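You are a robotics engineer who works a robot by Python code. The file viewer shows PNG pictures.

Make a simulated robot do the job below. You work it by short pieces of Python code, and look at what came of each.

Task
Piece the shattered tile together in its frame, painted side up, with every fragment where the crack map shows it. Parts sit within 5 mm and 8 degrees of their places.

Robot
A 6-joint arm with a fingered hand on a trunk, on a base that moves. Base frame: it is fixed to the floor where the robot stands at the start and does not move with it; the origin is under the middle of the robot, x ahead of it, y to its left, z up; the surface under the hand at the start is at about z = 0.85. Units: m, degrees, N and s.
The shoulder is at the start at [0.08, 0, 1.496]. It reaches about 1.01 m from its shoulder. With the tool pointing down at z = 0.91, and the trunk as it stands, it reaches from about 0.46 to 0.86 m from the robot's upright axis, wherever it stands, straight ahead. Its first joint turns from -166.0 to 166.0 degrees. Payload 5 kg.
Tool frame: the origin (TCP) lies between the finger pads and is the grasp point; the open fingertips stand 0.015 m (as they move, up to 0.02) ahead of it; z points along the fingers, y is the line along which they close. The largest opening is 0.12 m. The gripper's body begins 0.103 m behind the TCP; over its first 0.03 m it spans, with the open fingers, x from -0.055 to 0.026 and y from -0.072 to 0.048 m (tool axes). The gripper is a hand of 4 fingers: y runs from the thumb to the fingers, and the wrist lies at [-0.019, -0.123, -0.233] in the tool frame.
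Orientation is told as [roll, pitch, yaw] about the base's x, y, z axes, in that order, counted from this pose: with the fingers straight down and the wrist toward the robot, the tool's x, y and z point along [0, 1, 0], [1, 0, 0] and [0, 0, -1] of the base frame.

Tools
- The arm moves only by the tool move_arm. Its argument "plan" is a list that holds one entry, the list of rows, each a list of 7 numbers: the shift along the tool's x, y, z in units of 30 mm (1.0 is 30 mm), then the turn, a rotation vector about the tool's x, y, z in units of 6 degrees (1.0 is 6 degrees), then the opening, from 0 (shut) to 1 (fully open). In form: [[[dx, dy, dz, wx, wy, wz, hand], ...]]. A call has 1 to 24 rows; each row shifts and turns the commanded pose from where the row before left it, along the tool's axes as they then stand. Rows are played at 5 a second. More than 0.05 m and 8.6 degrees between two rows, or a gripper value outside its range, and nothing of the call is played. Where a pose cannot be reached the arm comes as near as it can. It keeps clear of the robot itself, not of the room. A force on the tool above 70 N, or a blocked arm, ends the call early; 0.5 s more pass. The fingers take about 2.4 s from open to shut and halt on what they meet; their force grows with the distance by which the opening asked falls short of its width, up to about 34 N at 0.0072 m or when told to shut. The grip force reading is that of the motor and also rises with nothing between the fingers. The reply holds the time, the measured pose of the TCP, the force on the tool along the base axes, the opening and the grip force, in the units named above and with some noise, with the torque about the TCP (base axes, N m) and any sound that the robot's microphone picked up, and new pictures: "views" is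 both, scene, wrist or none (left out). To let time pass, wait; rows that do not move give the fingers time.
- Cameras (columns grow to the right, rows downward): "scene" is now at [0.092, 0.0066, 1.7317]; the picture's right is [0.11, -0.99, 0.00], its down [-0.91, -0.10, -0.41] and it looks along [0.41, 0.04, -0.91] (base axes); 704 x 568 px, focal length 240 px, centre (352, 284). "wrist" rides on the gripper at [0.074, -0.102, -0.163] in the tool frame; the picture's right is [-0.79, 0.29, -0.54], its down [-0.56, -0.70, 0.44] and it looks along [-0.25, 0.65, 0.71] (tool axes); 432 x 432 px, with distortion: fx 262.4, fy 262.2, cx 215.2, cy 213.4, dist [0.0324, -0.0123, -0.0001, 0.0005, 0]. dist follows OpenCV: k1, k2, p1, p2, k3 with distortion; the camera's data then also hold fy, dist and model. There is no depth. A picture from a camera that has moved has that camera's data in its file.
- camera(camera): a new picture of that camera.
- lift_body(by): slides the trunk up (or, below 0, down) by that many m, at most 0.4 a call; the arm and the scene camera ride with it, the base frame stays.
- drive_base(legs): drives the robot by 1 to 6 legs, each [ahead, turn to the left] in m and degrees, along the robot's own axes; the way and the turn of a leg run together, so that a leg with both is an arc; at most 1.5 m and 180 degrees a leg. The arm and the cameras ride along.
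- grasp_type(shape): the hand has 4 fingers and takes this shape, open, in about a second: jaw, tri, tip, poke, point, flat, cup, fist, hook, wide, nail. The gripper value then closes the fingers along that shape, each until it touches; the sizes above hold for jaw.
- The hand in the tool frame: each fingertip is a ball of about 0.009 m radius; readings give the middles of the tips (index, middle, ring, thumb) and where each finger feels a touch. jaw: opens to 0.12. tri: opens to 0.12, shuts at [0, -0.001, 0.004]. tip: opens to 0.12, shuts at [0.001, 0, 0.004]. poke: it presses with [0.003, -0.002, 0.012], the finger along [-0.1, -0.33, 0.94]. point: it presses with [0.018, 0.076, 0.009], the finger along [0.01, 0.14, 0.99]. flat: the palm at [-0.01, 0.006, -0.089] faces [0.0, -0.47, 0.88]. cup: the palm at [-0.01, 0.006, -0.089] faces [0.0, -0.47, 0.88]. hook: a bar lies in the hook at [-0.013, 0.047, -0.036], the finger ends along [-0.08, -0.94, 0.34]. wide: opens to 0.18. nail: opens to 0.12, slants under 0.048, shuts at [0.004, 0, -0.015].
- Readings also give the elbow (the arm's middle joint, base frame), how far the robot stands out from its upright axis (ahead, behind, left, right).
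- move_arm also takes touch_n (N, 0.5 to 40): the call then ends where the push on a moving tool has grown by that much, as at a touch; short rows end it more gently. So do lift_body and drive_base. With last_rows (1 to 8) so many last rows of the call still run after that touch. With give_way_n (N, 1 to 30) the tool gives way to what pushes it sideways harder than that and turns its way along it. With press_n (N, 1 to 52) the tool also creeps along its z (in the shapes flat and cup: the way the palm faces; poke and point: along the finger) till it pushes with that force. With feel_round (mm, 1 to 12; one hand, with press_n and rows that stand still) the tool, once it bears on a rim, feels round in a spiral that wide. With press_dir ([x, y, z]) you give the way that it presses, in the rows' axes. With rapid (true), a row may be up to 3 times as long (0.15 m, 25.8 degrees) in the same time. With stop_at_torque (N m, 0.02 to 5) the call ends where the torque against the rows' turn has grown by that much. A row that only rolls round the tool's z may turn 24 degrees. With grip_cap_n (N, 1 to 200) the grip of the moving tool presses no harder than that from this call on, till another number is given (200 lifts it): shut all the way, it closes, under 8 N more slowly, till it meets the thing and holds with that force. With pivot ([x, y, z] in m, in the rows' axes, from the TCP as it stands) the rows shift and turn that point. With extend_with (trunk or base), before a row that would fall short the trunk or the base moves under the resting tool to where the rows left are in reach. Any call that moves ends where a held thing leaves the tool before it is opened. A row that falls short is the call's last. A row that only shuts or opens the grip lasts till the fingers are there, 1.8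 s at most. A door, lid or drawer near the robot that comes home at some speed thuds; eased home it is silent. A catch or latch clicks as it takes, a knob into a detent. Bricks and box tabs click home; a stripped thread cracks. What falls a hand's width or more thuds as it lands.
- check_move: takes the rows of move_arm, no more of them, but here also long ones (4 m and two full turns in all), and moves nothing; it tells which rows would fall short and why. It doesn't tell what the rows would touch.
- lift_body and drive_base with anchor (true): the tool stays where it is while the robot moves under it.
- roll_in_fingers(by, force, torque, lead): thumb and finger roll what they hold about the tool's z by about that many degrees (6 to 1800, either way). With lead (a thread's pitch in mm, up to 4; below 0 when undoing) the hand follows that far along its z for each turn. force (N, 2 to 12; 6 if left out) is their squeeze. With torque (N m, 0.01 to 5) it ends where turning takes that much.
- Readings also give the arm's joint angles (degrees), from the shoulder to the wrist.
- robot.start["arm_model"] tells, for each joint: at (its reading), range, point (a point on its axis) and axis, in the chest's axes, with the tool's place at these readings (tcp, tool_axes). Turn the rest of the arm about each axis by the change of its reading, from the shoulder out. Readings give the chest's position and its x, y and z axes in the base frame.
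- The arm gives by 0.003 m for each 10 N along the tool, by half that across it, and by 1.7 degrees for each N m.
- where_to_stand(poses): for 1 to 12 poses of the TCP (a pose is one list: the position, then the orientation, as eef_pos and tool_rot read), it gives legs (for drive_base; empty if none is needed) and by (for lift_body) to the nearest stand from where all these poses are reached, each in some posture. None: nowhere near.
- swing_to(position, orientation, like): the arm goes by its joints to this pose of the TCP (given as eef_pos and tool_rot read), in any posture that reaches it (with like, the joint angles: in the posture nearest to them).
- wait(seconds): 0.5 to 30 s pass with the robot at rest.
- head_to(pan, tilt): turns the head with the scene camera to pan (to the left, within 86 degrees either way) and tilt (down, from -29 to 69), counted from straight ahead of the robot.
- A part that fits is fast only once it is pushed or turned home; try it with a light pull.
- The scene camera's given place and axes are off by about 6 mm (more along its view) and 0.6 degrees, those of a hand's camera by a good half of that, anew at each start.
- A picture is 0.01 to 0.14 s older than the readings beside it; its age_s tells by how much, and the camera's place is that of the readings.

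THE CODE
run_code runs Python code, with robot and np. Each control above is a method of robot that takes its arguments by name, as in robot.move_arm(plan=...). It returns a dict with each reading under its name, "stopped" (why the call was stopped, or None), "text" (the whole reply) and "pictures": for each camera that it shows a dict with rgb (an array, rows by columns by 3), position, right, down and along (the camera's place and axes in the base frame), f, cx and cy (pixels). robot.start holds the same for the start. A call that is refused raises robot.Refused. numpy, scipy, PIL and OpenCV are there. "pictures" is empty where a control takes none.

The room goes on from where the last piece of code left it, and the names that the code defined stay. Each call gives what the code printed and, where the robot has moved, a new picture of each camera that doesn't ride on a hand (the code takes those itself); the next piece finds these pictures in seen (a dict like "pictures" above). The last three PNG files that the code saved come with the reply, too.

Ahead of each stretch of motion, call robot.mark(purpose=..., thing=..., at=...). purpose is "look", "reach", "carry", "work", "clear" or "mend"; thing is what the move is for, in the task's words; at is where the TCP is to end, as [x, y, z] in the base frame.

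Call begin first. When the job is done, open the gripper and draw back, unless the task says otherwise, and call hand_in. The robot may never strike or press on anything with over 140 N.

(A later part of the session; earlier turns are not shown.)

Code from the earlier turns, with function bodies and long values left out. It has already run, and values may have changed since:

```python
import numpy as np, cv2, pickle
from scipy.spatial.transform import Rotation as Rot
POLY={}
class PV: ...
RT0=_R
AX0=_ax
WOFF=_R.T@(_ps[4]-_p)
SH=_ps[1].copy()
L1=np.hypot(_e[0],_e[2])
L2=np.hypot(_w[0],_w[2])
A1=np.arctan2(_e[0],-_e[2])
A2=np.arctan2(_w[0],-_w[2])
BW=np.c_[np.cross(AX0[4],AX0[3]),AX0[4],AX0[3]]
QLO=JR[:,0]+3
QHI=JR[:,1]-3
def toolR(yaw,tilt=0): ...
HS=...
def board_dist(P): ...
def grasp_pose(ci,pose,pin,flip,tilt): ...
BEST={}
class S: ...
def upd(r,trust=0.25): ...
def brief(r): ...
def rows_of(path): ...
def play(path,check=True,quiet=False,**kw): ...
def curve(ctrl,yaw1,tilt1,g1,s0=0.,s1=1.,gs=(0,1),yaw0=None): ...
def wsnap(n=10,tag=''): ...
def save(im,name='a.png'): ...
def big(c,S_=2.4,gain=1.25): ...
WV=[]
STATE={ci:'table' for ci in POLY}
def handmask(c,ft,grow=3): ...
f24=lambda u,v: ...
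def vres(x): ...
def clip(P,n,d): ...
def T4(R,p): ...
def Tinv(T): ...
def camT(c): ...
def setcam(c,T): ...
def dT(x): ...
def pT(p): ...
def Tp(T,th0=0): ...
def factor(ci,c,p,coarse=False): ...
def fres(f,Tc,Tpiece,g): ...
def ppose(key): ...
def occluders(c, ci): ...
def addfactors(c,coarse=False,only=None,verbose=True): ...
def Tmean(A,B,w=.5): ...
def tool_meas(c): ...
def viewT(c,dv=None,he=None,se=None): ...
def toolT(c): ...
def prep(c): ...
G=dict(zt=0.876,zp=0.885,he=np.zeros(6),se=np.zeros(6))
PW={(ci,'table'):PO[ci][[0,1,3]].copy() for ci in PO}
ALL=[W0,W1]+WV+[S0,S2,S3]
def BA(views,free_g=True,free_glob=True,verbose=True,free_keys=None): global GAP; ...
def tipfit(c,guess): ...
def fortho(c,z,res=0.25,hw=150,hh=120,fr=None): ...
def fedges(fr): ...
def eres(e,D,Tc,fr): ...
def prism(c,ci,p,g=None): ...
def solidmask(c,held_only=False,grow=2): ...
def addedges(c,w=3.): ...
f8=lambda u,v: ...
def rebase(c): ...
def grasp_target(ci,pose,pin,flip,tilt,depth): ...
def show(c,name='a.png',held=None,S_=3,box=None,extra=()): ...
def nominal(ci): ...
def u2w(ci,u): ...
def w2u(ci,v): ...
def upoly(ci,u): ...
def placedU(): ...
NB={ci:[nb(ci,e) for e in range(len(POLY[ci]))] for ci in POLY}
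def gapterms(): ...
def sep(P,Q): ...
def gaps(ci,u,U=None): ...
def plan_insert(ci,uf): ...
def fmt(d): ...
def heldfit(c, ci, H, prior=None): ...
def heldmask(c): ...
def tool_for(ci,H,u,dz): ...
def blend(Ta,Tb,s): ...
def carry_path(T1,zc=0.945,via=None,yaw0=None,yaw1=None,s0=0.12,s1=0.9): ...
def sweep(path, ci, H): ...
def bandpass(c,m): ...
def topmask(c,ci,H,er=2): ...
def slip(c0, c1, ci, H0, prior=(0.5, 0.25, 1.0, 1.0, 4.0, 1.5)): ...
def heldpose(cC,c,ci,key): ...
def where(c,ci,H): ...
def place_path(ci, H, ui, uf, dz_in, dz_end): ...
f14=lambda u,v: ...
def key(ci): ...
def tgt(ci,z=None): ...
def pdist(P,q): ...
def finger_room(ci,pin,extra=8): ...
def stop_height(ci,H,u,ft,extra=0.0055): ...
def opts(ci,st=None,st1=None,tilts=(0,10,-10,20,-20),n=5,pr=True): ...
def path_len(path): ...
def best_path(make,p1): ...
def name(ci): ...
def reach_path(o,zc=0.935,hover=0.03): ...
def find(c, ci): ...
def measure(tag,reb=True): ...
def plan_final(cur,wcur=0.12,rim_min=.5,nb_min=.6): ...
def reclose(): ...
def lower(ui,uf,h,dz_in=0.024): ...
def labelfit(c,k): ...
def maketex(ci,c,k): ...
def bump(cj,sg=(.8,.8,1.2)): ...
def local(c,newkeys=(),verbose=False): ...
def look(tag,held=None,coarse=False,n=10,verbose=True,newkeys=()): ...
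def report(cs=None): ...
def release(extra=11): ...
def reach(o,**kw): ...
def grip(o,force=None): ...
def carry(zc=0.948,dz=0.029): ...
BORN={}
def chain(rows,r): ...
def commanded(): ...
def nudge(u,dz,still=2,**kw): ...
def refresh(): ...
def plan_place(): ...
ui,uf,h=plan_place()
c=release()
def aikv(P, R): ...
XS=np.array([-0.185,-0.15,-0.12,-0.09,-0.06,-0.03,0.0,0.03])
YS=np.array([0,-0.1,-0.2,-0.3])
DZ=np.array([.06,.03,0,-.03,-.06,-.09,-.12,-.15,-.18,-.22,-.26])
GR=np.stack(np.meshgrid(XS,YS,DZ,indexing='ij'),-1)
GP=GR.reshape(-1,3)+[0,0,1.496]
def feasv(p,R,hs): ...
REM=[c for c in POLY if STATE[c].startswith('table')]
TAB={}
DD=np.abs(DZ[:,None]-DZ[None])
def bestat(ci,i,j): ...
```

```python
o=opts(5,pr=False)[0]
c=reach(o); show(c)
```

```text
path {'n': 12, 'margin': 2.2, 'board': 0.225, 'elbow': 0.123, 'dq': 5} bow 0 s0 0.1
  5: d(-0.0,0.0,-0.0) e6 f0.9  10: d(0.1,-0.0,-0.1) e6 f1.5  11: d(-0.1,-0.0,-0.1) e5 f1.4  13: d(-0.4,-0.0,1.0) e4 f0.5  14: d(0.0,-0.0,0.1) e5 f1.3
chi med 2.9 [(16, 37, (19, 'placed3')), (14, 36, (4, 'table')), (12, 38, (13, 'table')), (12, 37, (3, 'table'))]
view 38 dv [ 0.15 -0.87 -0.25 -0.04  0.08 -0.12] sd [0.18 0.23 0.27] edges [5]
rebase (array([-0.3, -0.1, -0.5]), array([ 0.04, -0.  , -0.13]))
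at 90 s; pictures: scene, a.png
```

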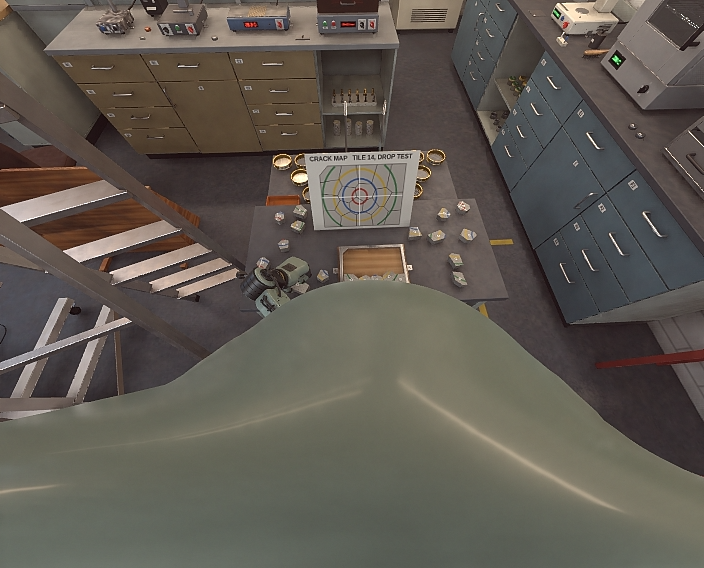

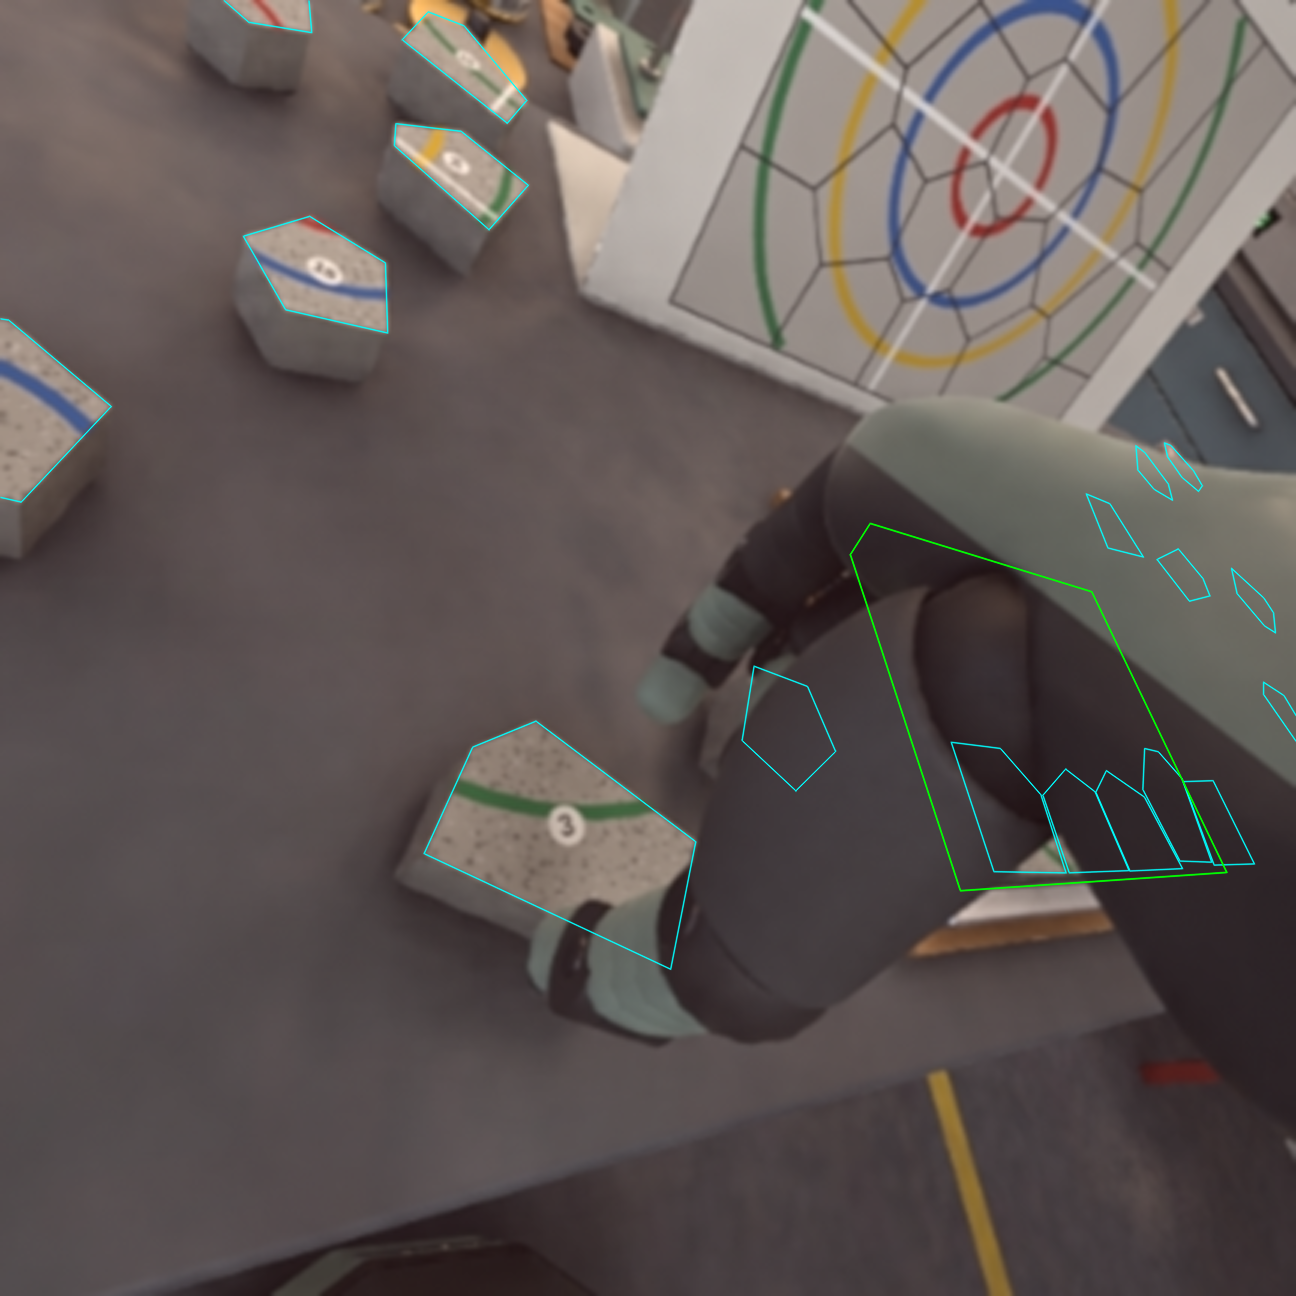

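```python
c=grip(o)
c=carry(dz=0.019); refresh(); ui,uf,h=plan_place(); show(c,held=S.H)
```

```text
texture 0.87
grasp error mm [-0.9 -0.5 -0.4]
{'t': 93.1, 'eef_pos': [0.2657, 0.255, 0.8794], 'tool_rot': [0.0, 0.0, -21.7], 'contact_force': [0.1, 0.3, 0.3], 'moment': [0.0, 0.01, 0.0], 'finger_gap': 0.0387, 'finger_force': 12.0, 'joint angles': [-48.3, -0.5, 0.0, 100.9, -34.6, -86.7, 67.8]} 
    mean force: [0.38, -0.24, 0.14]
    touch: [[0.0016, 0.0217, 0.0045], -, -, [0.0016, -0.0242, 0.0034]]
    joints allow a turn about the tool's z of: [50.0, -170.0]
closure {'d': array([-0.75,  0.17, -0.01,  0.34,  0.  , -0.  ]), 'sd': array([0.03, 0.04, 0.05, 0.07, 0.02, 0.02]), 'e': 3.9, 'frac': np.float64(0.79)} w 44.8 top z in tool 0.4
path {'n': 20, 'margin': 8.1, 'board': 0.122, 'elbow': 0.121, 'dq': 14} bow 0 s0 0.1
sweep 0.032
{'t': 97.6, 'eef_pos': [0.4494, -0.1093, 0.9067], 'tool_rot': [0.2, 0.4, 93.9], 'contact_force': [0.1, 0.1, -1.9], 'moment': [-0.01, -0.03, 0.0], 'finger_gap': 0.0382, 'finger_force': 12.2, 'joint angles': [21.4, 39.8, 0.0, 45.4, 33.3, -100.9, -113.3]} 
    mean force: [-0.13, -0.21, -1.92]
    touch: [[0.0015, 0.0207, 0.0045], -, -, [0.0014, -0.0238, 0.0037]]
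    joints allow a turn about the tool's z of: [250.0, -20.0]
  12: d(-0.2,0.2,0.7) e4 f1.6  15: d(-0.1,0.1,0.1) e3 f1.0  16: d(0.0,-0.0,-0.1) e3 f1.0  17: d(0.1,-0.0,-0.2) e5 f1.3  18: d(0.0,-0.0,-0.1) e4 f1.1  19: d(0.1,-0.3,-0.1) e4 f1.0
chi med 3.5 [(91, 41, (15, 'placed3')), (88, 41, (19, 'placed3')), (32, 37, (19, 'placed3')), (21, 41, (16, 'placed3'))]
view 41 dv [ 0.42  0.4  -0.68  0.    0.08 -0.1 ] sd [0.04 0.07 0.21] edges [1, 5, 6]
slip {'d': array([ 0.06, -0.09,  0.43,  0.28, -0.27,  0.02]), 'sd': array([0.08, 0.12, 0.19, 0.16, 0.15, 0.06]), 'ncc': 0.991}
rebase (array([2. , 0.3, 0.1]), array([-0.32,  0.22,  0.03]))
held u [-0.85  1.47  0.  ] bottom [-0.57  1.43] dz 18.5 tilt [-0.67 -0.02] {'R': 2.24, 'T': 0.41}
zp-zt 9.19 top z in tool 0.5 rebase (array([ 0.1, -0. , -0. ]), array([ 0.01, -0.01, -0.01]))
held u [-0.84  1.47  0.  ] bottom [-0.56  1.44] dz 18.6 tilt [-0.67 -0.04] {'R': 2.2, 'T': 0.4}
final [1.15 1.35 0.  ] {'R': 0.5, 'T': 0.49} later gaps [0.49 1.58] | insert [-1.2  -1.02 -0.  ] {'R': 2.84, 'T': 2.87} | stop 0.0011 rim
at 98 s; pictures: scene, a.png
```

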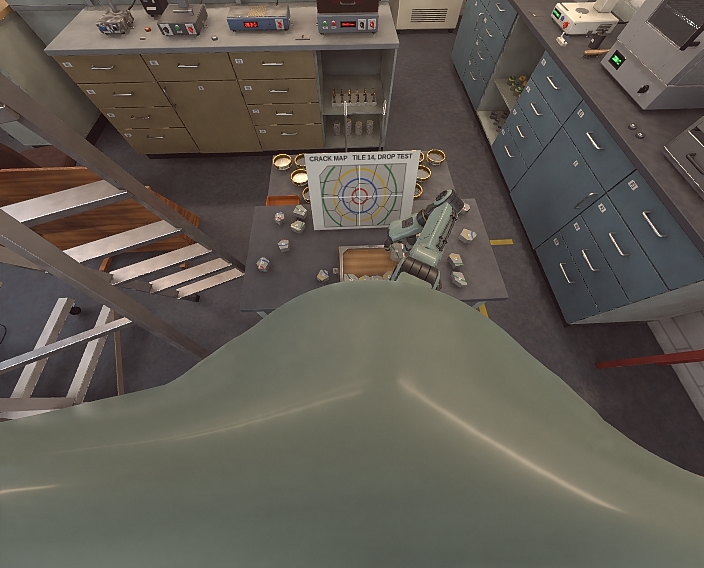

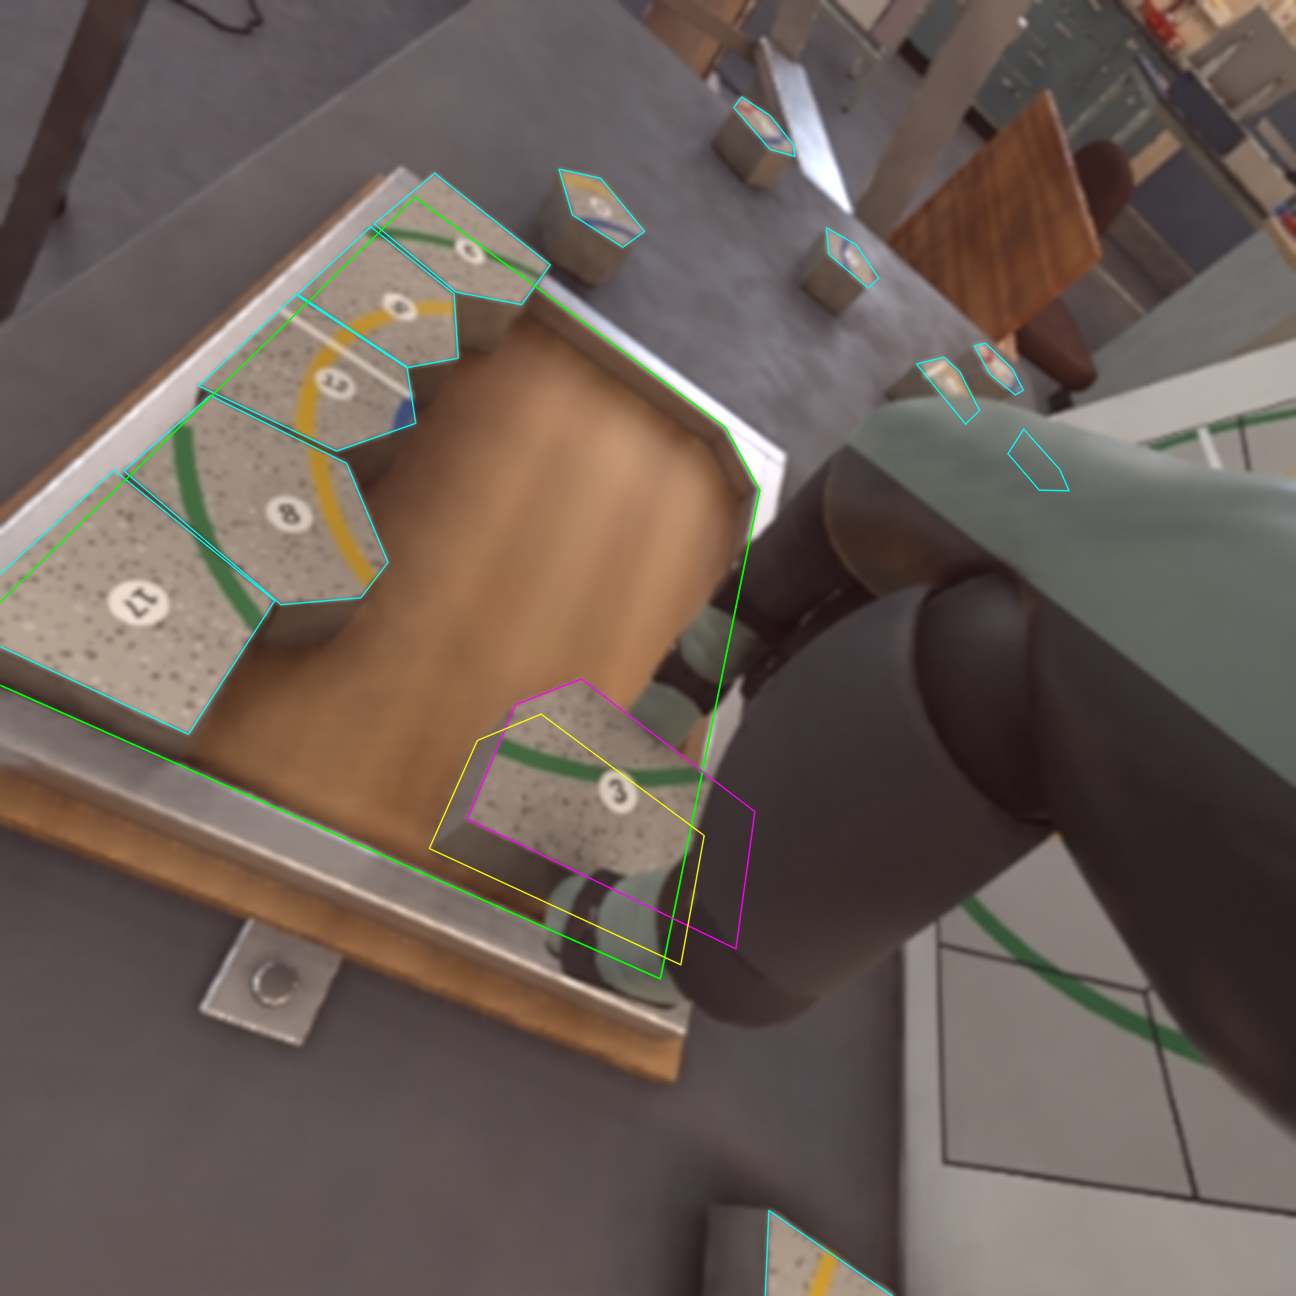

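```python
def rekey(cj,since,sg=(.8,.8,1.2)):
    old=key(cj); bump(cj,sg); BORN[key(cj)]=since
    for c in WV[since:]:
        c['state'][cj]=STATE[cj]
        if old in c['F']: c['F'][key(cj)]=c['F'].pop(old)
rekey(19,37)
def release(extra=11):
    ci=S.o['ci']; robot.mark(purpose='clear',thing=name(ci),at=(S.p+[0,0,0.04]).tolist())
    r=play([(S.p.copy(),S.R.copy(),(S.o['pin']['w']+extra)/120)],check=False)
    pl=lambda k:k and STATE[k].startswith('placed')
    near=[k for k in NB[ci] if pl(k)]; second=set(j for k in near for j in NB[k] if pl(j))-set(near)
    for k in near: bump(k)
    for k in second: bump(k,(.3,.3,.5))
    n=sum(1 for k in PW if k[0]==ci and k[1].startswith('placed')); STATE[ci]='placed'+(str(n+2) if n else ''); PW[key(ci)]=u2w(ci,S.u); BORN[key(ci)]=len(WV)
    c=look('released%d'%ci); print('fit' if key(ci) in c['F'] else 'NO FIT','shift on release',np.round(w2u(ci,PW[key(ci)])-S.u,2)); report([ci]+near); return c
refresh(); report(); ui,uf,h=plan_place()
c=lower(ui,uf,h,dz_in=0.013)
```

```text
zp-zt 9.22 top z in tool 0.4 rebase (array([-0. ,  0.1, -0.2]), array([0.02, 0.01, 0.  ]))
held u [-0.9   1.45  0.01] bottom [-0.63  1.42] dz 18.3 tilt [-0.65 -0.03] {'R': 2.28, 'T': 0.42}
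  cell 15 u [ 1.44  1.83 -2.19] sd [0.13 0.13 0.07] {16: 0.31, 19: 1.14, 'B': 3.15}
  cell 16 u [ 0.24 -0.49 -0.68] sd [0.14 0.14 0.08] {15: 0.31, 'R': 1.13, 'B': 1.1}
  cell 17 u [ 2.12  1.06 -2.26] sd [0.14 0.14 0.07] {18: 1.5, 'L': 2.8, 'B': 1.93}
  cell 18 u [ 2.3  -0.26 -0.61] sd [0.13 0.15 0.19] {17: 1.5, 19: 0.54, 'B': 1.34}
  cell 19 u [ 1.41 -0.78 -0.42] sd [0.13 0.14 0.11] {15: 1.14, 18: 0.54, 'B': 0.86}
final [1.17 1.35 0.  ] {'R': 0.5, 'T': 0.49} later gaps [0.49 1.57] | insert [-1.18 -1.02 -0.  ] {'R': 2.84, 'T': 2.87} | stop 0.0011 rim
{'t': 99.2, 'eef_pos': [0.4501, -0.109, 0.8911], 'tool_rot': [0.3, -0.5, 93.9], 'contact_force': [-1.2, 0.3, -1.2], 'moment': [0.05, 0.01, 0.01], 'finger_gap': 0.0384, 'finger_force': 12.5, 'joint angles': [21.9, 41.8, 0.0, 38.7, 33.5, -97.5, -116.3]} 
    mean force: [-0.43, 0.55, -2.12]
    touch: [[0.0012, 0.0213, 0.005], -, -, [0.0009, -0.0242, 0.0033]]
    joints allow a turn about the tool's z of: [240.0, -10.0]
dev [0.1 1.5 1.3]
  12: d(-0.1,0.0,0.9) e5 f1.7  15: d(-0.0,0.0,0.1) e3 f1.0  16: d(0.0,-0.0,-0.0) e3 f1.0  17: d(0.1,-0.0,-0.1) e5 f1.2  18: d(0.0,0.1,-0.1) e4 f1.0  19: d(-0.0,0.0,0.0) e4 f1.0
chi med 3.4 [(23, 41, (16, 'placed3')), (16, 37, (3, 'table')), (14, 41, (15, 'placed3')), (13, 42, (15, 'placed3'))]
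view 42 dv [ 0.72 -0.6   0.33  0.01  0.12 -0.07] sd [0.03 0.06 0.15] edges [1, 5, 6]
slip {'d': array([ 0.11, -0.01,  0.38,  0.37, -0.47, -0.04]), 'sd': array([0.08, 0.13, 0.19, 0.16, 0.16, 0.07]), 'ncc': 0.99}
held u [0.83 1.21 0.04] bottom [0.79 1.27] dz 2.1 tilt [ 0.1  -0.12] {'R': 0.84, 'T': 0.57}
at 99 s; pictures: scene
```

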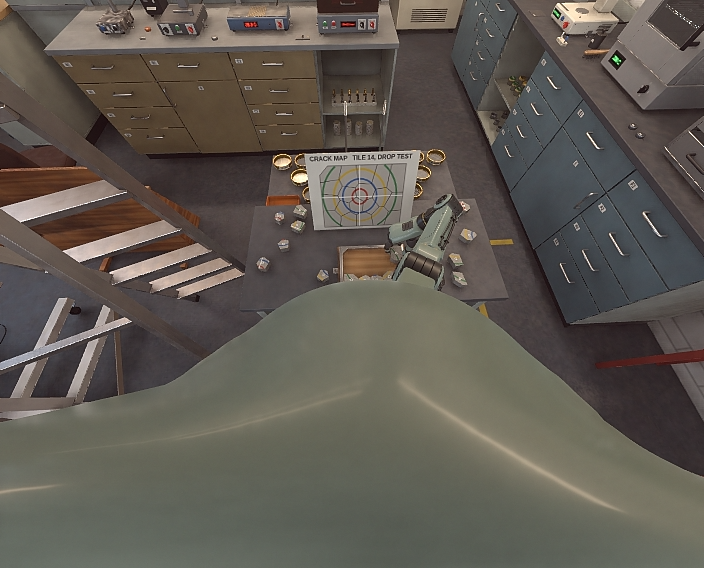

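```python
c=release()
print(DZ)
for ci in (1,2,3,4,6,7,11,12,13,14):
    seen_=set(); n=0
    for o in sorted(TAB[ci],key=lambda o:o['cost']):
        A,B=o['A'][0,0],o['B'][0,0]
        if not(A.any() and B.any()): continue
        s=''.join('#' if a and b else 'p' if a else 'q' if b else '.' for a,b in zip(A,B)); k=(o['pin']['e'],o['flip'],s.replace('p','.').replace('q','.'))
        if k in seen_: continue
        seen_.add(k); n+=1
        if n<=4: print('%2d c%.1f nb%s dev%2.0f off%2d mg%.0f tl%3d %4d>%4d room%.3f %s'%(ci,o['cost'],[NB[ci][e] for e in o['pin']['e']],o['pin']['dev'],o['pin']['off'],o['pin']['mg'],o['tilt'],o['y0'],o['y1'],o['room'],s))
```

```text
{'t': 100.7, 'eef_pos': [0.4501, -0.1092, 0.8916], 'tool_rot': [0.3, -0.4, 93.9], 'contact_force': [0.4, -0.6, 0.4], 'moment': [-0.02, 0.01, -0.01], 'finger_gap': 0.0554, 'finger_force': 0.0, 'joint angles': [21.9, 41.7, 0.0, 38.9, 33.5, -97.6, -116.2]} 
    mean force: [-0.09, 0.01, -0.56]
    joints allow a turn about the tool's z of: [240.0, -10.0]
  5: d(-0.0,-0.0,0.0) e4 f0.9  12: d(-0.0,0.0,0.9) e5 f1.7  15: d(-0.0,0.1,0.1) e3 f1.0  16: d(0.0,-0.0,-0.0) e3 f1.0  17: d(0.0,-0.0,-0.0) e4 f1.2  18: d(0.0,0.1,-0.1) e4 f1.0  19: d(-0.0,-0.0,0.0) e4 f1.1
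chi med 3.6 [(24, 41, (16, 'placed3')), (20, 43, (15, 'placed3')), (18, 37, (3, 'table')), (13, 41, (18, 'placed3'))]
view 43 dv [ 0.69 -0.67  0.36  0.    0.06 -0.05] sd [0.03 0.06 0.13] edges [1, 5, 6]
fit shift on release [ 0.33 -0.43 -0.02]
  cell 5 u [1.16 0.78 0.02] sd [0.07 0.07 0.08] {'R': 0.49, 'T': 1.06}
[ 0.06  0.03  0.   -0.03 -0.06 -0.09 -0.12 -0.15 -0.18 -0.22 -0.26]
 1 c1.9 nb[6, 0] dev12 off 0 mg9 tl-10   96>   4 room0.049 qqqq#q.....
 1 c3.4 nb[6, 0] dev12 off 0 mg9 tl-20   96>   4 room0.049 qqq##q.....
 1 c5.9 nb[6, 0] dev12 off 0 mg9 tl-30   96>   4 room0.049 qq###q.....
 1 c7.0 nb[6, 0] dev16 off 0 mg11 tl-30   92>   0 room0.048 qq####q....
 2 c1.5 nb[3, 1] dev11 off-2 mg8 tl  0  -30> -82 room0.060 qqqqqpppppp
 2 c2.0 nb[3, 1] dev11 off-2 mg8 tl 10  -30> -82 room0.060 qqqqq##pppp
 2 c2.3 nb[3, 1] dev15 off 0 mg9 tl  0  -34> -86 room0.061 qqqq#pppppp
 2 c2.5 nb[6, 3] dev12 off-4 mg7 tl  0   -7> -59 room0.062 qqqqqq#pppp
 3 c1.5 nb[4, 2] dev12 off 0 mg19 tl  0  -79>  95 room0.010 qq###pppppp
 3 c3.2 nb[4, 2] dev16 off 0 mg17 tl-10   96> -88 room0.007 qqqq......p
 3 c3.2 nb[4, 2] dev16 off 0 mg20 tl 10  -75>  99 room0.012 pp##ppppp..
 3 c4.7 nb[4, 2] dev16 off 0 mg17 tl 20  -83>  91 room0.007 pppp#pppp..
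 4 c0.1 nb[5, 3] dev 3 off 0 mg24 tl  0   27> -93 room0.047 qqqq#pppppp
 4 c0.5 nb[5, 3] dev 7 off 0 mg23 tl  0   23> -97 room0.049 qqq##pppppp
 4 c0.5 nb[5, 3] dev 7 off 0 mg22 tl  0   31> -89 room0.044 qqqqq#ppppp
 4 c0.6 nb[5, 3] dev 3 off 0 mg24 tl 10   27> -93 room0.047 qqqqqqqpppp
 6 c2.6 nb[7, 0] dev14 off 3 mg8 tl  0    7> -95 room0.002 ##ppppppp..
 6 c3.1 nb[7, 0] dev14 off 3 mg8 tl 10    7> -95 room0.002 q###pppppp.
 6 c3.1 nb[7, 0] dev14 off 3 mg8 tl-10    7> -95 room0.002 #pppppppp..
 6 c3.5 nb[2, 0] dev13 off-6 mg7 tl  0 -145> 111 room0.007 qqq...p....
 7 c1.3 nb[13, 6] dev11 off 1 mg9 tl  0  -41>  58 room0.039 #######....
 7 c1.4 nb[12, 2] dev12 off 0 mg13 tl  0   66> 167 room0.078 #ppppppp...
 7 c1.6 nb[11, 8] dev 8 off-4 mg7 tl  0   13> 113 room0.061 ##ppppp....
 7 c1.8 nb[13, 6] dev11 off 1 mg9 tl-10  -41>  58 room0.039 qq####.....
11 c4.4 nb[7, 0] dev15 off-5 mg7 tl-10   87> -65 room0.028 qqq#ppppppp
11 c6.0 nb[7, 0] dev15 off-5 mg7 tl 20  -92> 114 room0.028 .q......pp.
11 c6.0 nb[7, 0] dev15 off-5 mg7 tl-20   87> -65 room0.028 q#pppppppp.
11 c8.5 nb[7, 0] dev15 off-5 mg7 tl-30   87> -65 room0.028 ##ppppppp..
12 c2.6 nb[17, 7] dev15 off 3 mg8 tl  0  -17> -23 room0.021 ######.....
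12 c3.1 nb[18, 11] dev17 off 2 mg8 tl  0   57>  51 room0.054 ######.....
13 c2.2 nb[14, 12] dev 5 off 0 mg11 tl-20   98> -79 room0.017 qq.....pppp
14 c1.9 nb[19, 9] dev13 off-2 mg9 tl  0  -67> -29 room0.049 qqqq##p....
14 c2.2 nb[15, 8] dev14 off-2 mg8 tl  0    5>  43 room0.040 ######pp...
14 c2.4 nb[19, 9] dev13 off-2 mg9 tl 10  -67> -29 room0.049 qq####pp...
14 c2.7 nb[15, 8] dev14 off-2 mg8 tl 10    5>  43 room0.040 #######p...
at 101 s; pictures: scene
```

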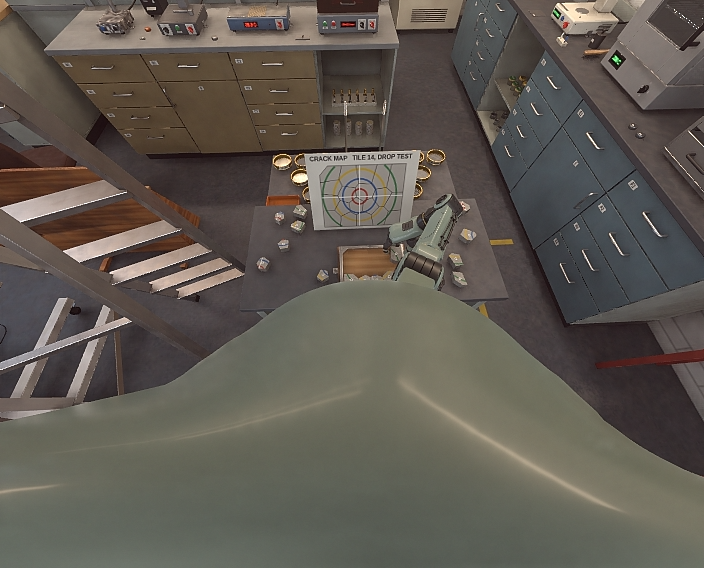

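```python
s11=open('lib11.py').read(); a_=s11.index('def opts'); b_=s11.index('def path_len')
exec(s11[a_:b_].replace("for dz in (0,0.045)","for dz in (0,0.038)").replace("for dz in (0,0.04))","for dz in (0.003,0.034))").replace("tilts=(0,10,-10,20,-20)","tilts=(0,5,-5,10,-10,15,-15,20,-20)"))
for dz in (-0.03,-0.04,-0.05):
    print(dz)
    for ci in (1,3,11,6,4,2): opts(ci,st=S.st[:3]+(dz,),n=1)
```

```text
-0.03
1 0 c3.4 nb[6, 0] dev12 off0 mg9 w38 tl-20 96>4 m6,23 board0.077 room0.049
3 0 c1.5 nb[4, 2] dev12 off0 mg19 w46 tl0 -79>95 m22,6 board0.021 room0.010
11 0 c4.8 nb[7, 0] dev15 off-5 mg7 w50 tl-10 87>-65 m12,1 board0.020 room0.028
6 0 c3.5 nb[2, 0] dev13 off-6 mg7 w58 tl0 34>-68 m21,8 board0.143 room0.007
4 0 c0.2 nb[5, 3] dev3 off0 mg24 w42 tl-5 27>-93 m12,4 board0.078 room0.047
-0.04
1 0 c2.5 nb[6, 0] dev12 off0 mg9 w38 tl-15 96>4 m4,22 board0.078 room0.049
3 0 c1.5 nb[4, 2] dev12 off0 mg19 w46 tl0 -79>95 m24,4 board0.021 room0.010
6 0 c3.5 nb[2, 0] dev13 off-6 mg7 w58 tl0 34>-68 m24,7 board0.143 room0.007
4 0 c0.3 nb[5, 3] dev3 off0 mg24 w42 tl-5 27>-93 m16,3 board0.078 room0.047
2 0 c5.4 nb[6, 3] dev16 off-2 mg8 w52 tl-20 -3>-55 m0,8 board0.100 room0.063
-0.05
1 0 c2.2 nb[6, 0] dev8 off-2 mg9 w37 tl-15 100>8 m1,22 board0.078 room0.045
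3 0 c1.5 nb[4, 2] dev12 off0 mg19 w46 tl0 -79>95 m27,3 board0.021 room0.010
11 0 c4.3 nb[7, 0] dev15 off-5 mg7 w50 tl-5 87>-65 m3,1 board0.015 room0.028
6 0 c3.5 nb[2, 0] dev13 off-6 mg7 w58 tl0 34>-68 m26,6 board0.143 room0.007
4 0 c0.1 nb[5, 3] dev3 off0 mg24 w42 tl0 27>-93 m5,4 board0.083 room0.047
2 0 c4.5 nb[6, 3] dev12 off-4 mg7 w51 tl-20 -7>-59 m7,5 board0.093 room0.062
at 101 s; pictures: none, as the robot has not moved
```

```python
def trunk(by,**kw):
    r=robot.lift_body(by=float(by),**kw)
    if not kw.get('anchor'): S.p=S.p+[0,0,by]
    upd(r); brief(r); print('stand',np.round(S.st,4),r['trunk travel left (down, up)']); return r
def reach_low(o,by):
    path,a,pg=reach_path(o,zc=0.945-by*0.6,hover=0.03-by); assert a['margin']>-2.5 and a['board']>0.005,a
    robot.mark(purpose='reach',thing=name(o['ci']),at=pg.tolist()); r=play(path,quiet=True); assert not r['stopped']
    trunk(by)
    c=look('hover%d'%o['ci'],newkeys=[key(o['ci'])],n=20); print('rebase',rebase(c)); return c
o=opts(1,st=S.st[:3]+(-0.05,),n=3)[0]
path,a,pg=reach_path(o,zc=0.975,hover=0.08); print(np.round([p[0] for p in path],3)); print(robot.check_move(plan=[rows_of(path)])['text'])
```

```text
1 0 c2.2 nb[6, 0] dev8 off-2 mg9 w37 tl-15 100>8 m1,22 board0.078 room0.045
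1 1 c2.6 nb[6, 0] dev12 off0 mg9 w38 tl-15 96>4 m2,23 board0.078 room0.049
1 2 c2.9 nb[6, 0] dev16 off0 mg11 w38 tl-10 92>0 m3,23 board0.079 room0.048
path {'n': 11, 'margin': 2.0, 'board': 0.115, 'elbow': 0.244, 'dq': 6} bow 0.12 s0 0.1
[[ 0.45  -0.11   0.897]
 [ 0.45  -0.11   0.915]
 [ 0.452 -0.117  0.943]
 [ 0.457 -0.147  0.967]
 [ 0.456 -0.187  0.976]
 [ 0.45  -0.228  0.98 ]
 [ 0.437 -0.267  0.982]
 [ 0.418 -0.304  0.981]
 [ 0.393 -0.338  0.977]
 [ 0.369 -0.359  0.967]
 [ 0.367 -0.36   0.959]]
every row is in reach
fingertips at the last pose, as now bent (base frame): [[0.362, -0.324, 0.954], [0.366, -0.365, 1.017], [0.384, -0.366, 1.031], [0.377, -0.398, 0.955]]
at 101 s; pictures: scene
```

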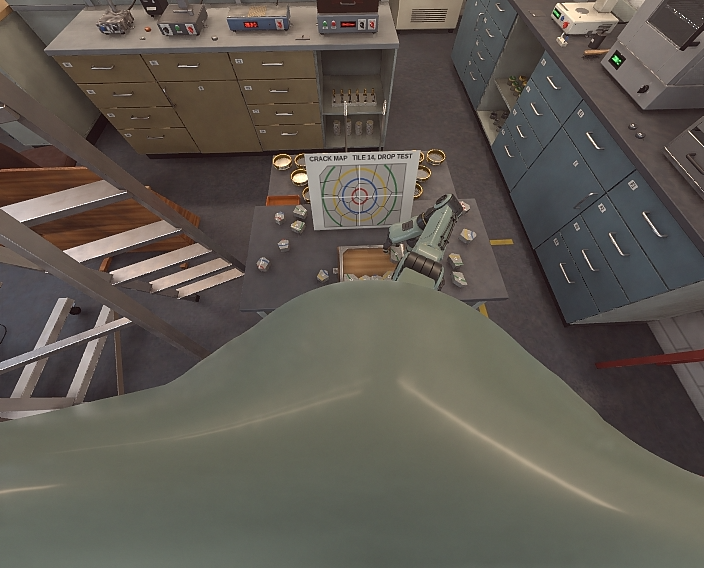

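```python
c=reach_low(o,-0.05); show(c)
```

```text
path {'n': 11, 'margin': 2.0, 'board': 0.115, 'elbow': 0.244, 'dq': 6} bow 0.12 s0 0.1
{'t': 104.5, 'eef_pos': [0.3679, -0.361, 0.9096], 'tool_rot': [-15.0, -0.1, 101.1], 'contact_force': [0.0, -0.2, -0.5], 'moment': [-0.02, 0.0, 0.01], 'finger_gap': 0.0528, 'finger_force': 0.1, 'joint angles': [47.1, 49.7, 0.0, 34.4, 31.5, -108.7, -149.4]} 
stand [-0.186  -0.0002  0.0859 -0.0476] [-0.725, 0.115]
  1: d(0.0,0.0,0.0) e6 f1.1  4: d(0.1,0.2,0.1) e4 f1.0  9: d(-0.1,-0.1,0.9) e7 f0.9  15: d(-0.0,0.1,-0.4) e7 f0.9  16: d(0.0,-0.0,0.1) e5 f1.4
chi med 3.9 [(24, 41, (16, 'placed3')), (18, 43, (15, 'placed3')), (18, 37, (3, 'table')), (15, 44, (4, 'table'))]
view 44 dv [-0.84  0.35 -0.18  0.08  0.05  0.12] sd [0.22 0.26 0.21] edges [5]
rebase (array([ 1.1, -0.6,  0.4]), array([-0.05,  0.1 , -0.14]))
at 105 s; pictures: scene, a.png
```

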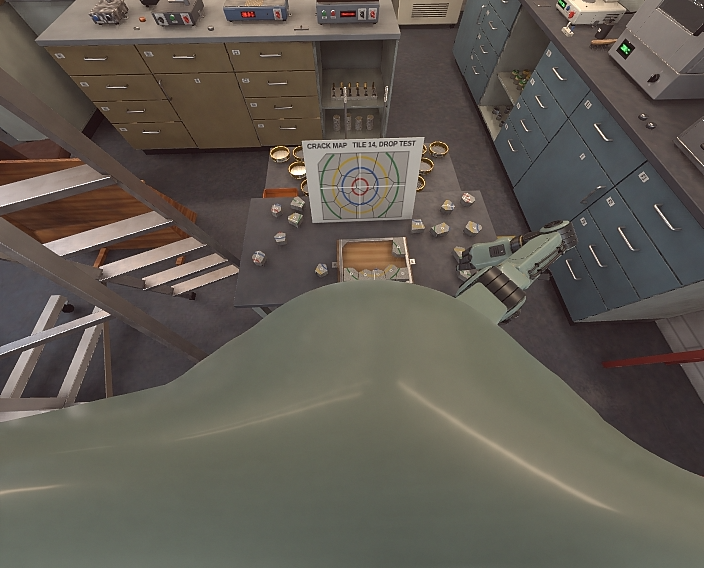

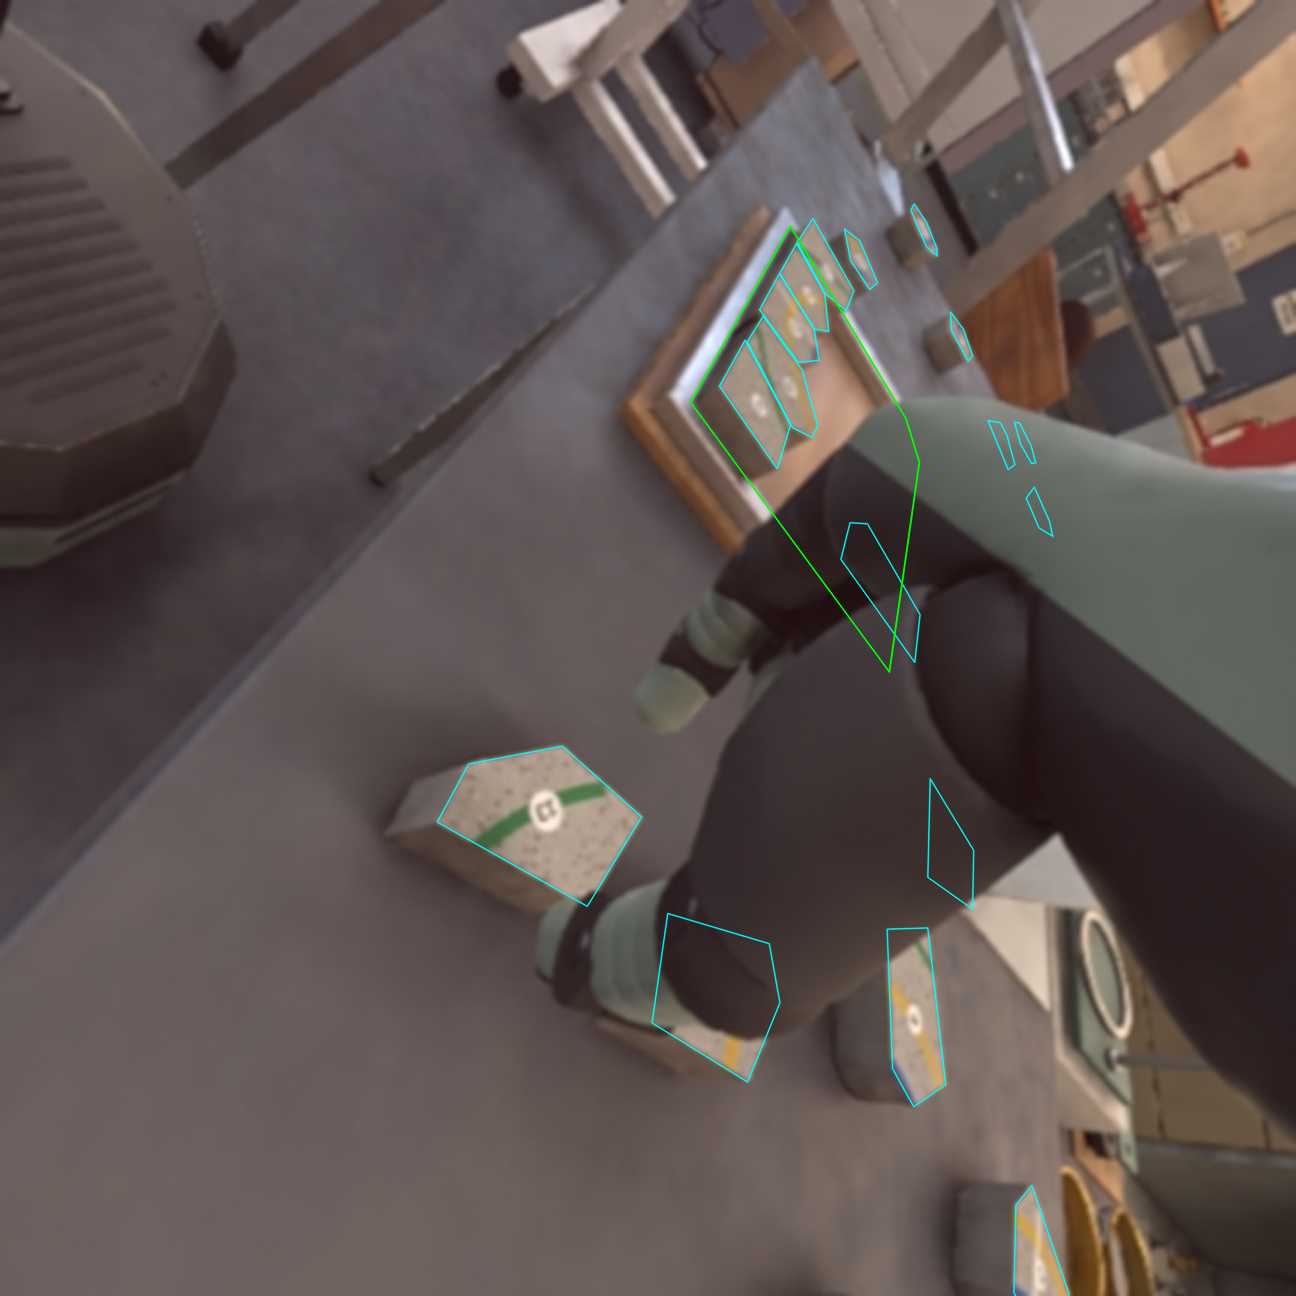

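```python
S.base=(-0.1853,0.0,0.0)
_upd=upd
def upd(r,trust=0.25):
    _upd(r,trust); S.st=S.base+(0.065-r['trunk travel left (down, up)'][1],)
S.st=S.base+(-0.05,)
c=grip(o)
c=carry(dz=0.019,zc=0.945); refresh(); ui,uf,h=plan_place(); show(c,held=S.H)
```

```text
texture 1.14
grasp error mm [-0.7  0.8  0.1]
{'t': 107.8, 'eef_pos': [0.3655, -0.3573, 0.8785], 'tool_rot': [-15.0, -0.2, 101.1], 'contact_force': [0.0, -0.8, -1.1], 'moment': [-0.02, 0.02, 0.0], 'finger_gap': 0.0298, 'finger_force': 11.6, 'joint angles': [47.1, 52.3, 0.0, 23.7, 30.4, -101.7, -153.6]} 
    mean force: [0.13, 0.13, 0.08]
    touch: [[0.0017, 0.016, 0.0054], -, -, [0.0008, -0.0221, 0.0028]]
    joints allow a turn about the tool's z of: [310.0, -20.0]
closure {'d': array([-0.51, -0.76,  0.01,  0.39,  0.  , -0.  ]), 'sd': array([0.04, 0.05, 0.05, 0.09, 0.02, 0.02]), 'e': 4.1, 'frac': np.float64(0.86)} w 37.1 top z in tool -0.6
path {'n': 17, 'margin': 1.4, 'board': 0.084, 'elbow': 0.084, 'dq': 13} bow 0.2 s0 0.1
sweep 0.031
{'t': 111.8, 'eef_pos': [0.4362, 0.0737, 0.9077], 'tool_rot': [-14.7, -0.4, 8.8], 'contact_force': [-0.3, -0.4, -0.9], 'moment': [-0.03, 0.02, 0.01], 'finger_gap': 0.0295, 'finger_force': 11.8, 'joint angles': [-12.8, 7.8, 0.0, 103.7, -14.8, -74.3, -1.6]} 
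    mean force: [0.01, -0.1, -0.74]
    touch: [[0.0012, 0.0163, 0.0051], -, -, [0.0007, -0.0226, 0.003]]
    joints allow a turn about the tool's z of: [100.0, -110.0]
  3: d(0.0,-0.1,-0.2) e5 f1.6  4: d(-0.1,0.1,-0.2) e4 f1.6  5: d(-0.0,0.0,0.2) e3 f1.4
chi med 4.3 [(19, 43, (15, 'placed3')), (10, 43, (16, 'placed3')), (8, 43, (18, 'placed3')), (8, 43, (19, 'placed4'))]
view 47 dv [-0.5   0.68 -0.12  0.11 -0.03  0.01] sd [0.17 0.2  0.24] edges [4, 7, 8]
slip {'d': array([ 0.2 , -0.01,  0.81,  0.57,  0.27, -0.59]), 'sd': array([0.14, 0.19, 0.3 , 0.3 , 0.3 , 0.09]), 'ncc': 0.988}
rebase (array([-1.2, -0.9,  0.9]), array([ 0.15, -0.09,  0.29]))
held u [ 2.36 -3.08  0.75] bottom [ 2.17 -3.3 ] dz 19.4 tilt [0.37 0.58] {'L': 3.88, 'T': 4.75, 'C': 5.49}
zp-zt 9.14 top z in tool -0.0 rebase (array([-0. ,  0.2, -0.1]), array([-0.01, -0.02,  0.01]))
held u [ 2.36 -3.11  0.77] bottom [ 2.17 -3.31] dz 19.4 tilt [0.38 0.53] {'L': 3.91, 'T': 4.75, 'C': 5.51}
final [-0.23  1.29 -0.4 ] {'L': 1.31, 'T': 0.5, 'C': 0.59} later gaps [0.49 1.59] | insert [ 1.45 -1.09 -0.07] {'L': 3.11, 'T': 2.92, 'C': 3.58} | stop 0.0012 rim
at 112 s; pictures: scene, a.png
```

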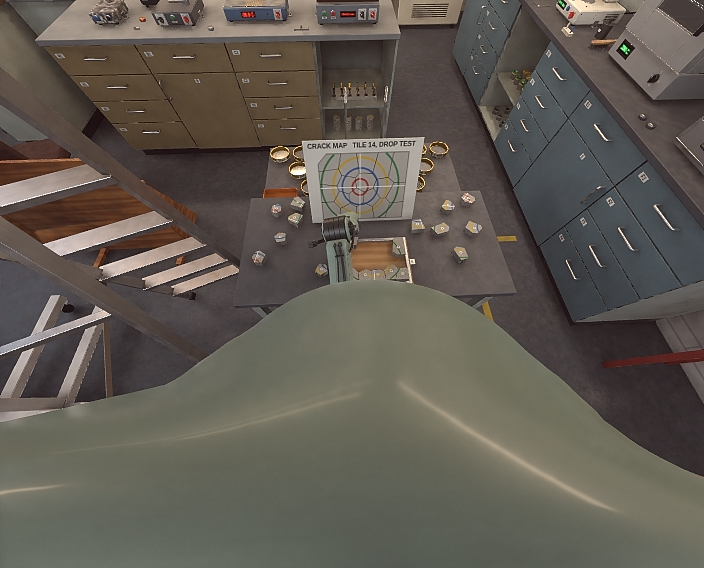

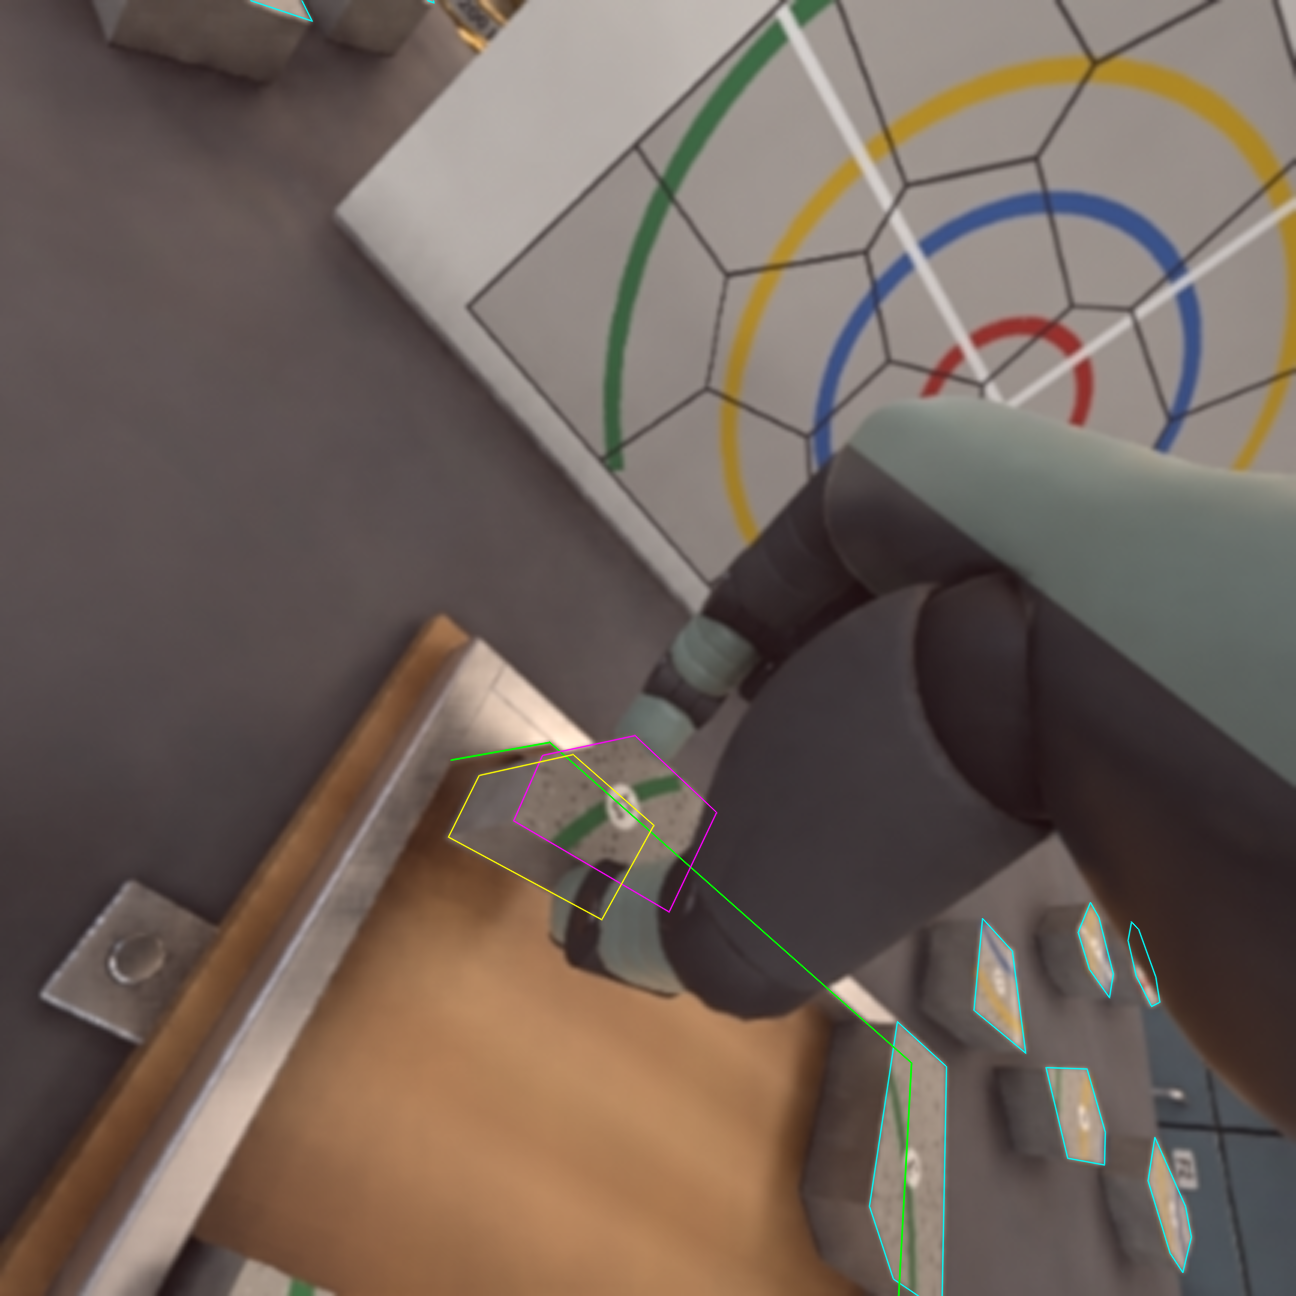

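```python
c=lower(ui,uf,h,dz_in=0.013)
```

```text
{'t': 113.3, 'eef_pos': [0.4403, 0.0767, 0.8898], 'tool_rot': [-15.2, -0.8, 7.4], 'contact_force': [-0.1, -0.4, -1.3], 'moment': [0.0, -0.02, 0.03], 'finger_gap': 0.0302, 'finger_force': 12.3, 'joint angles': [-13.9, 7.7, 0.0, 100.5, -17.1, -71.5, 1.6]} 
    mean force: [-0.5, -0.44, -1.28]
    touch: [[0.0006, 0.0166, 0.0045], -, -, [0.0012, -0.0214, 0.003]]
    joints allow a turn about the tool's z of: [120.0, -170.0]
dev [-0.7  0.   0.5]
  3: d(0.0,-0.0,-0.1) e5 f1.7  4: d(-0.1,0.2,-0.2) e4 f1.6  5: d(-0.0,0.0,0.1) e3 f1.4
chi med 3.5 [(8, 43, (18, 'placed3')), (7, 43, (15, 'placed3')), (7, 48, (5, 'placed')), (7, 48, (3, 'table'))]
view 48 dv [ 0.21  0.37  0.42  0.05 -0.08  0.04] sd [0.18 0.2  0.24] edges [4, 7, 8]
slip {'d': array([ 0.02, -0.09,  0.72,  0.12, -0.03, -0.16]), 'sd': array([0.14, 0.19, 0.29, 0.3 , 0.3 , 0.09]), 'ncc': 0.988}
held u [-0.17  0.9  -1.04] bottom [-0.01  1.09] dz 1.6 tilt [-0.31 -0.52] {'L': 1.3, 'T': 0.63, 'C': 0.63}
at 113 s; pictures: scene
```

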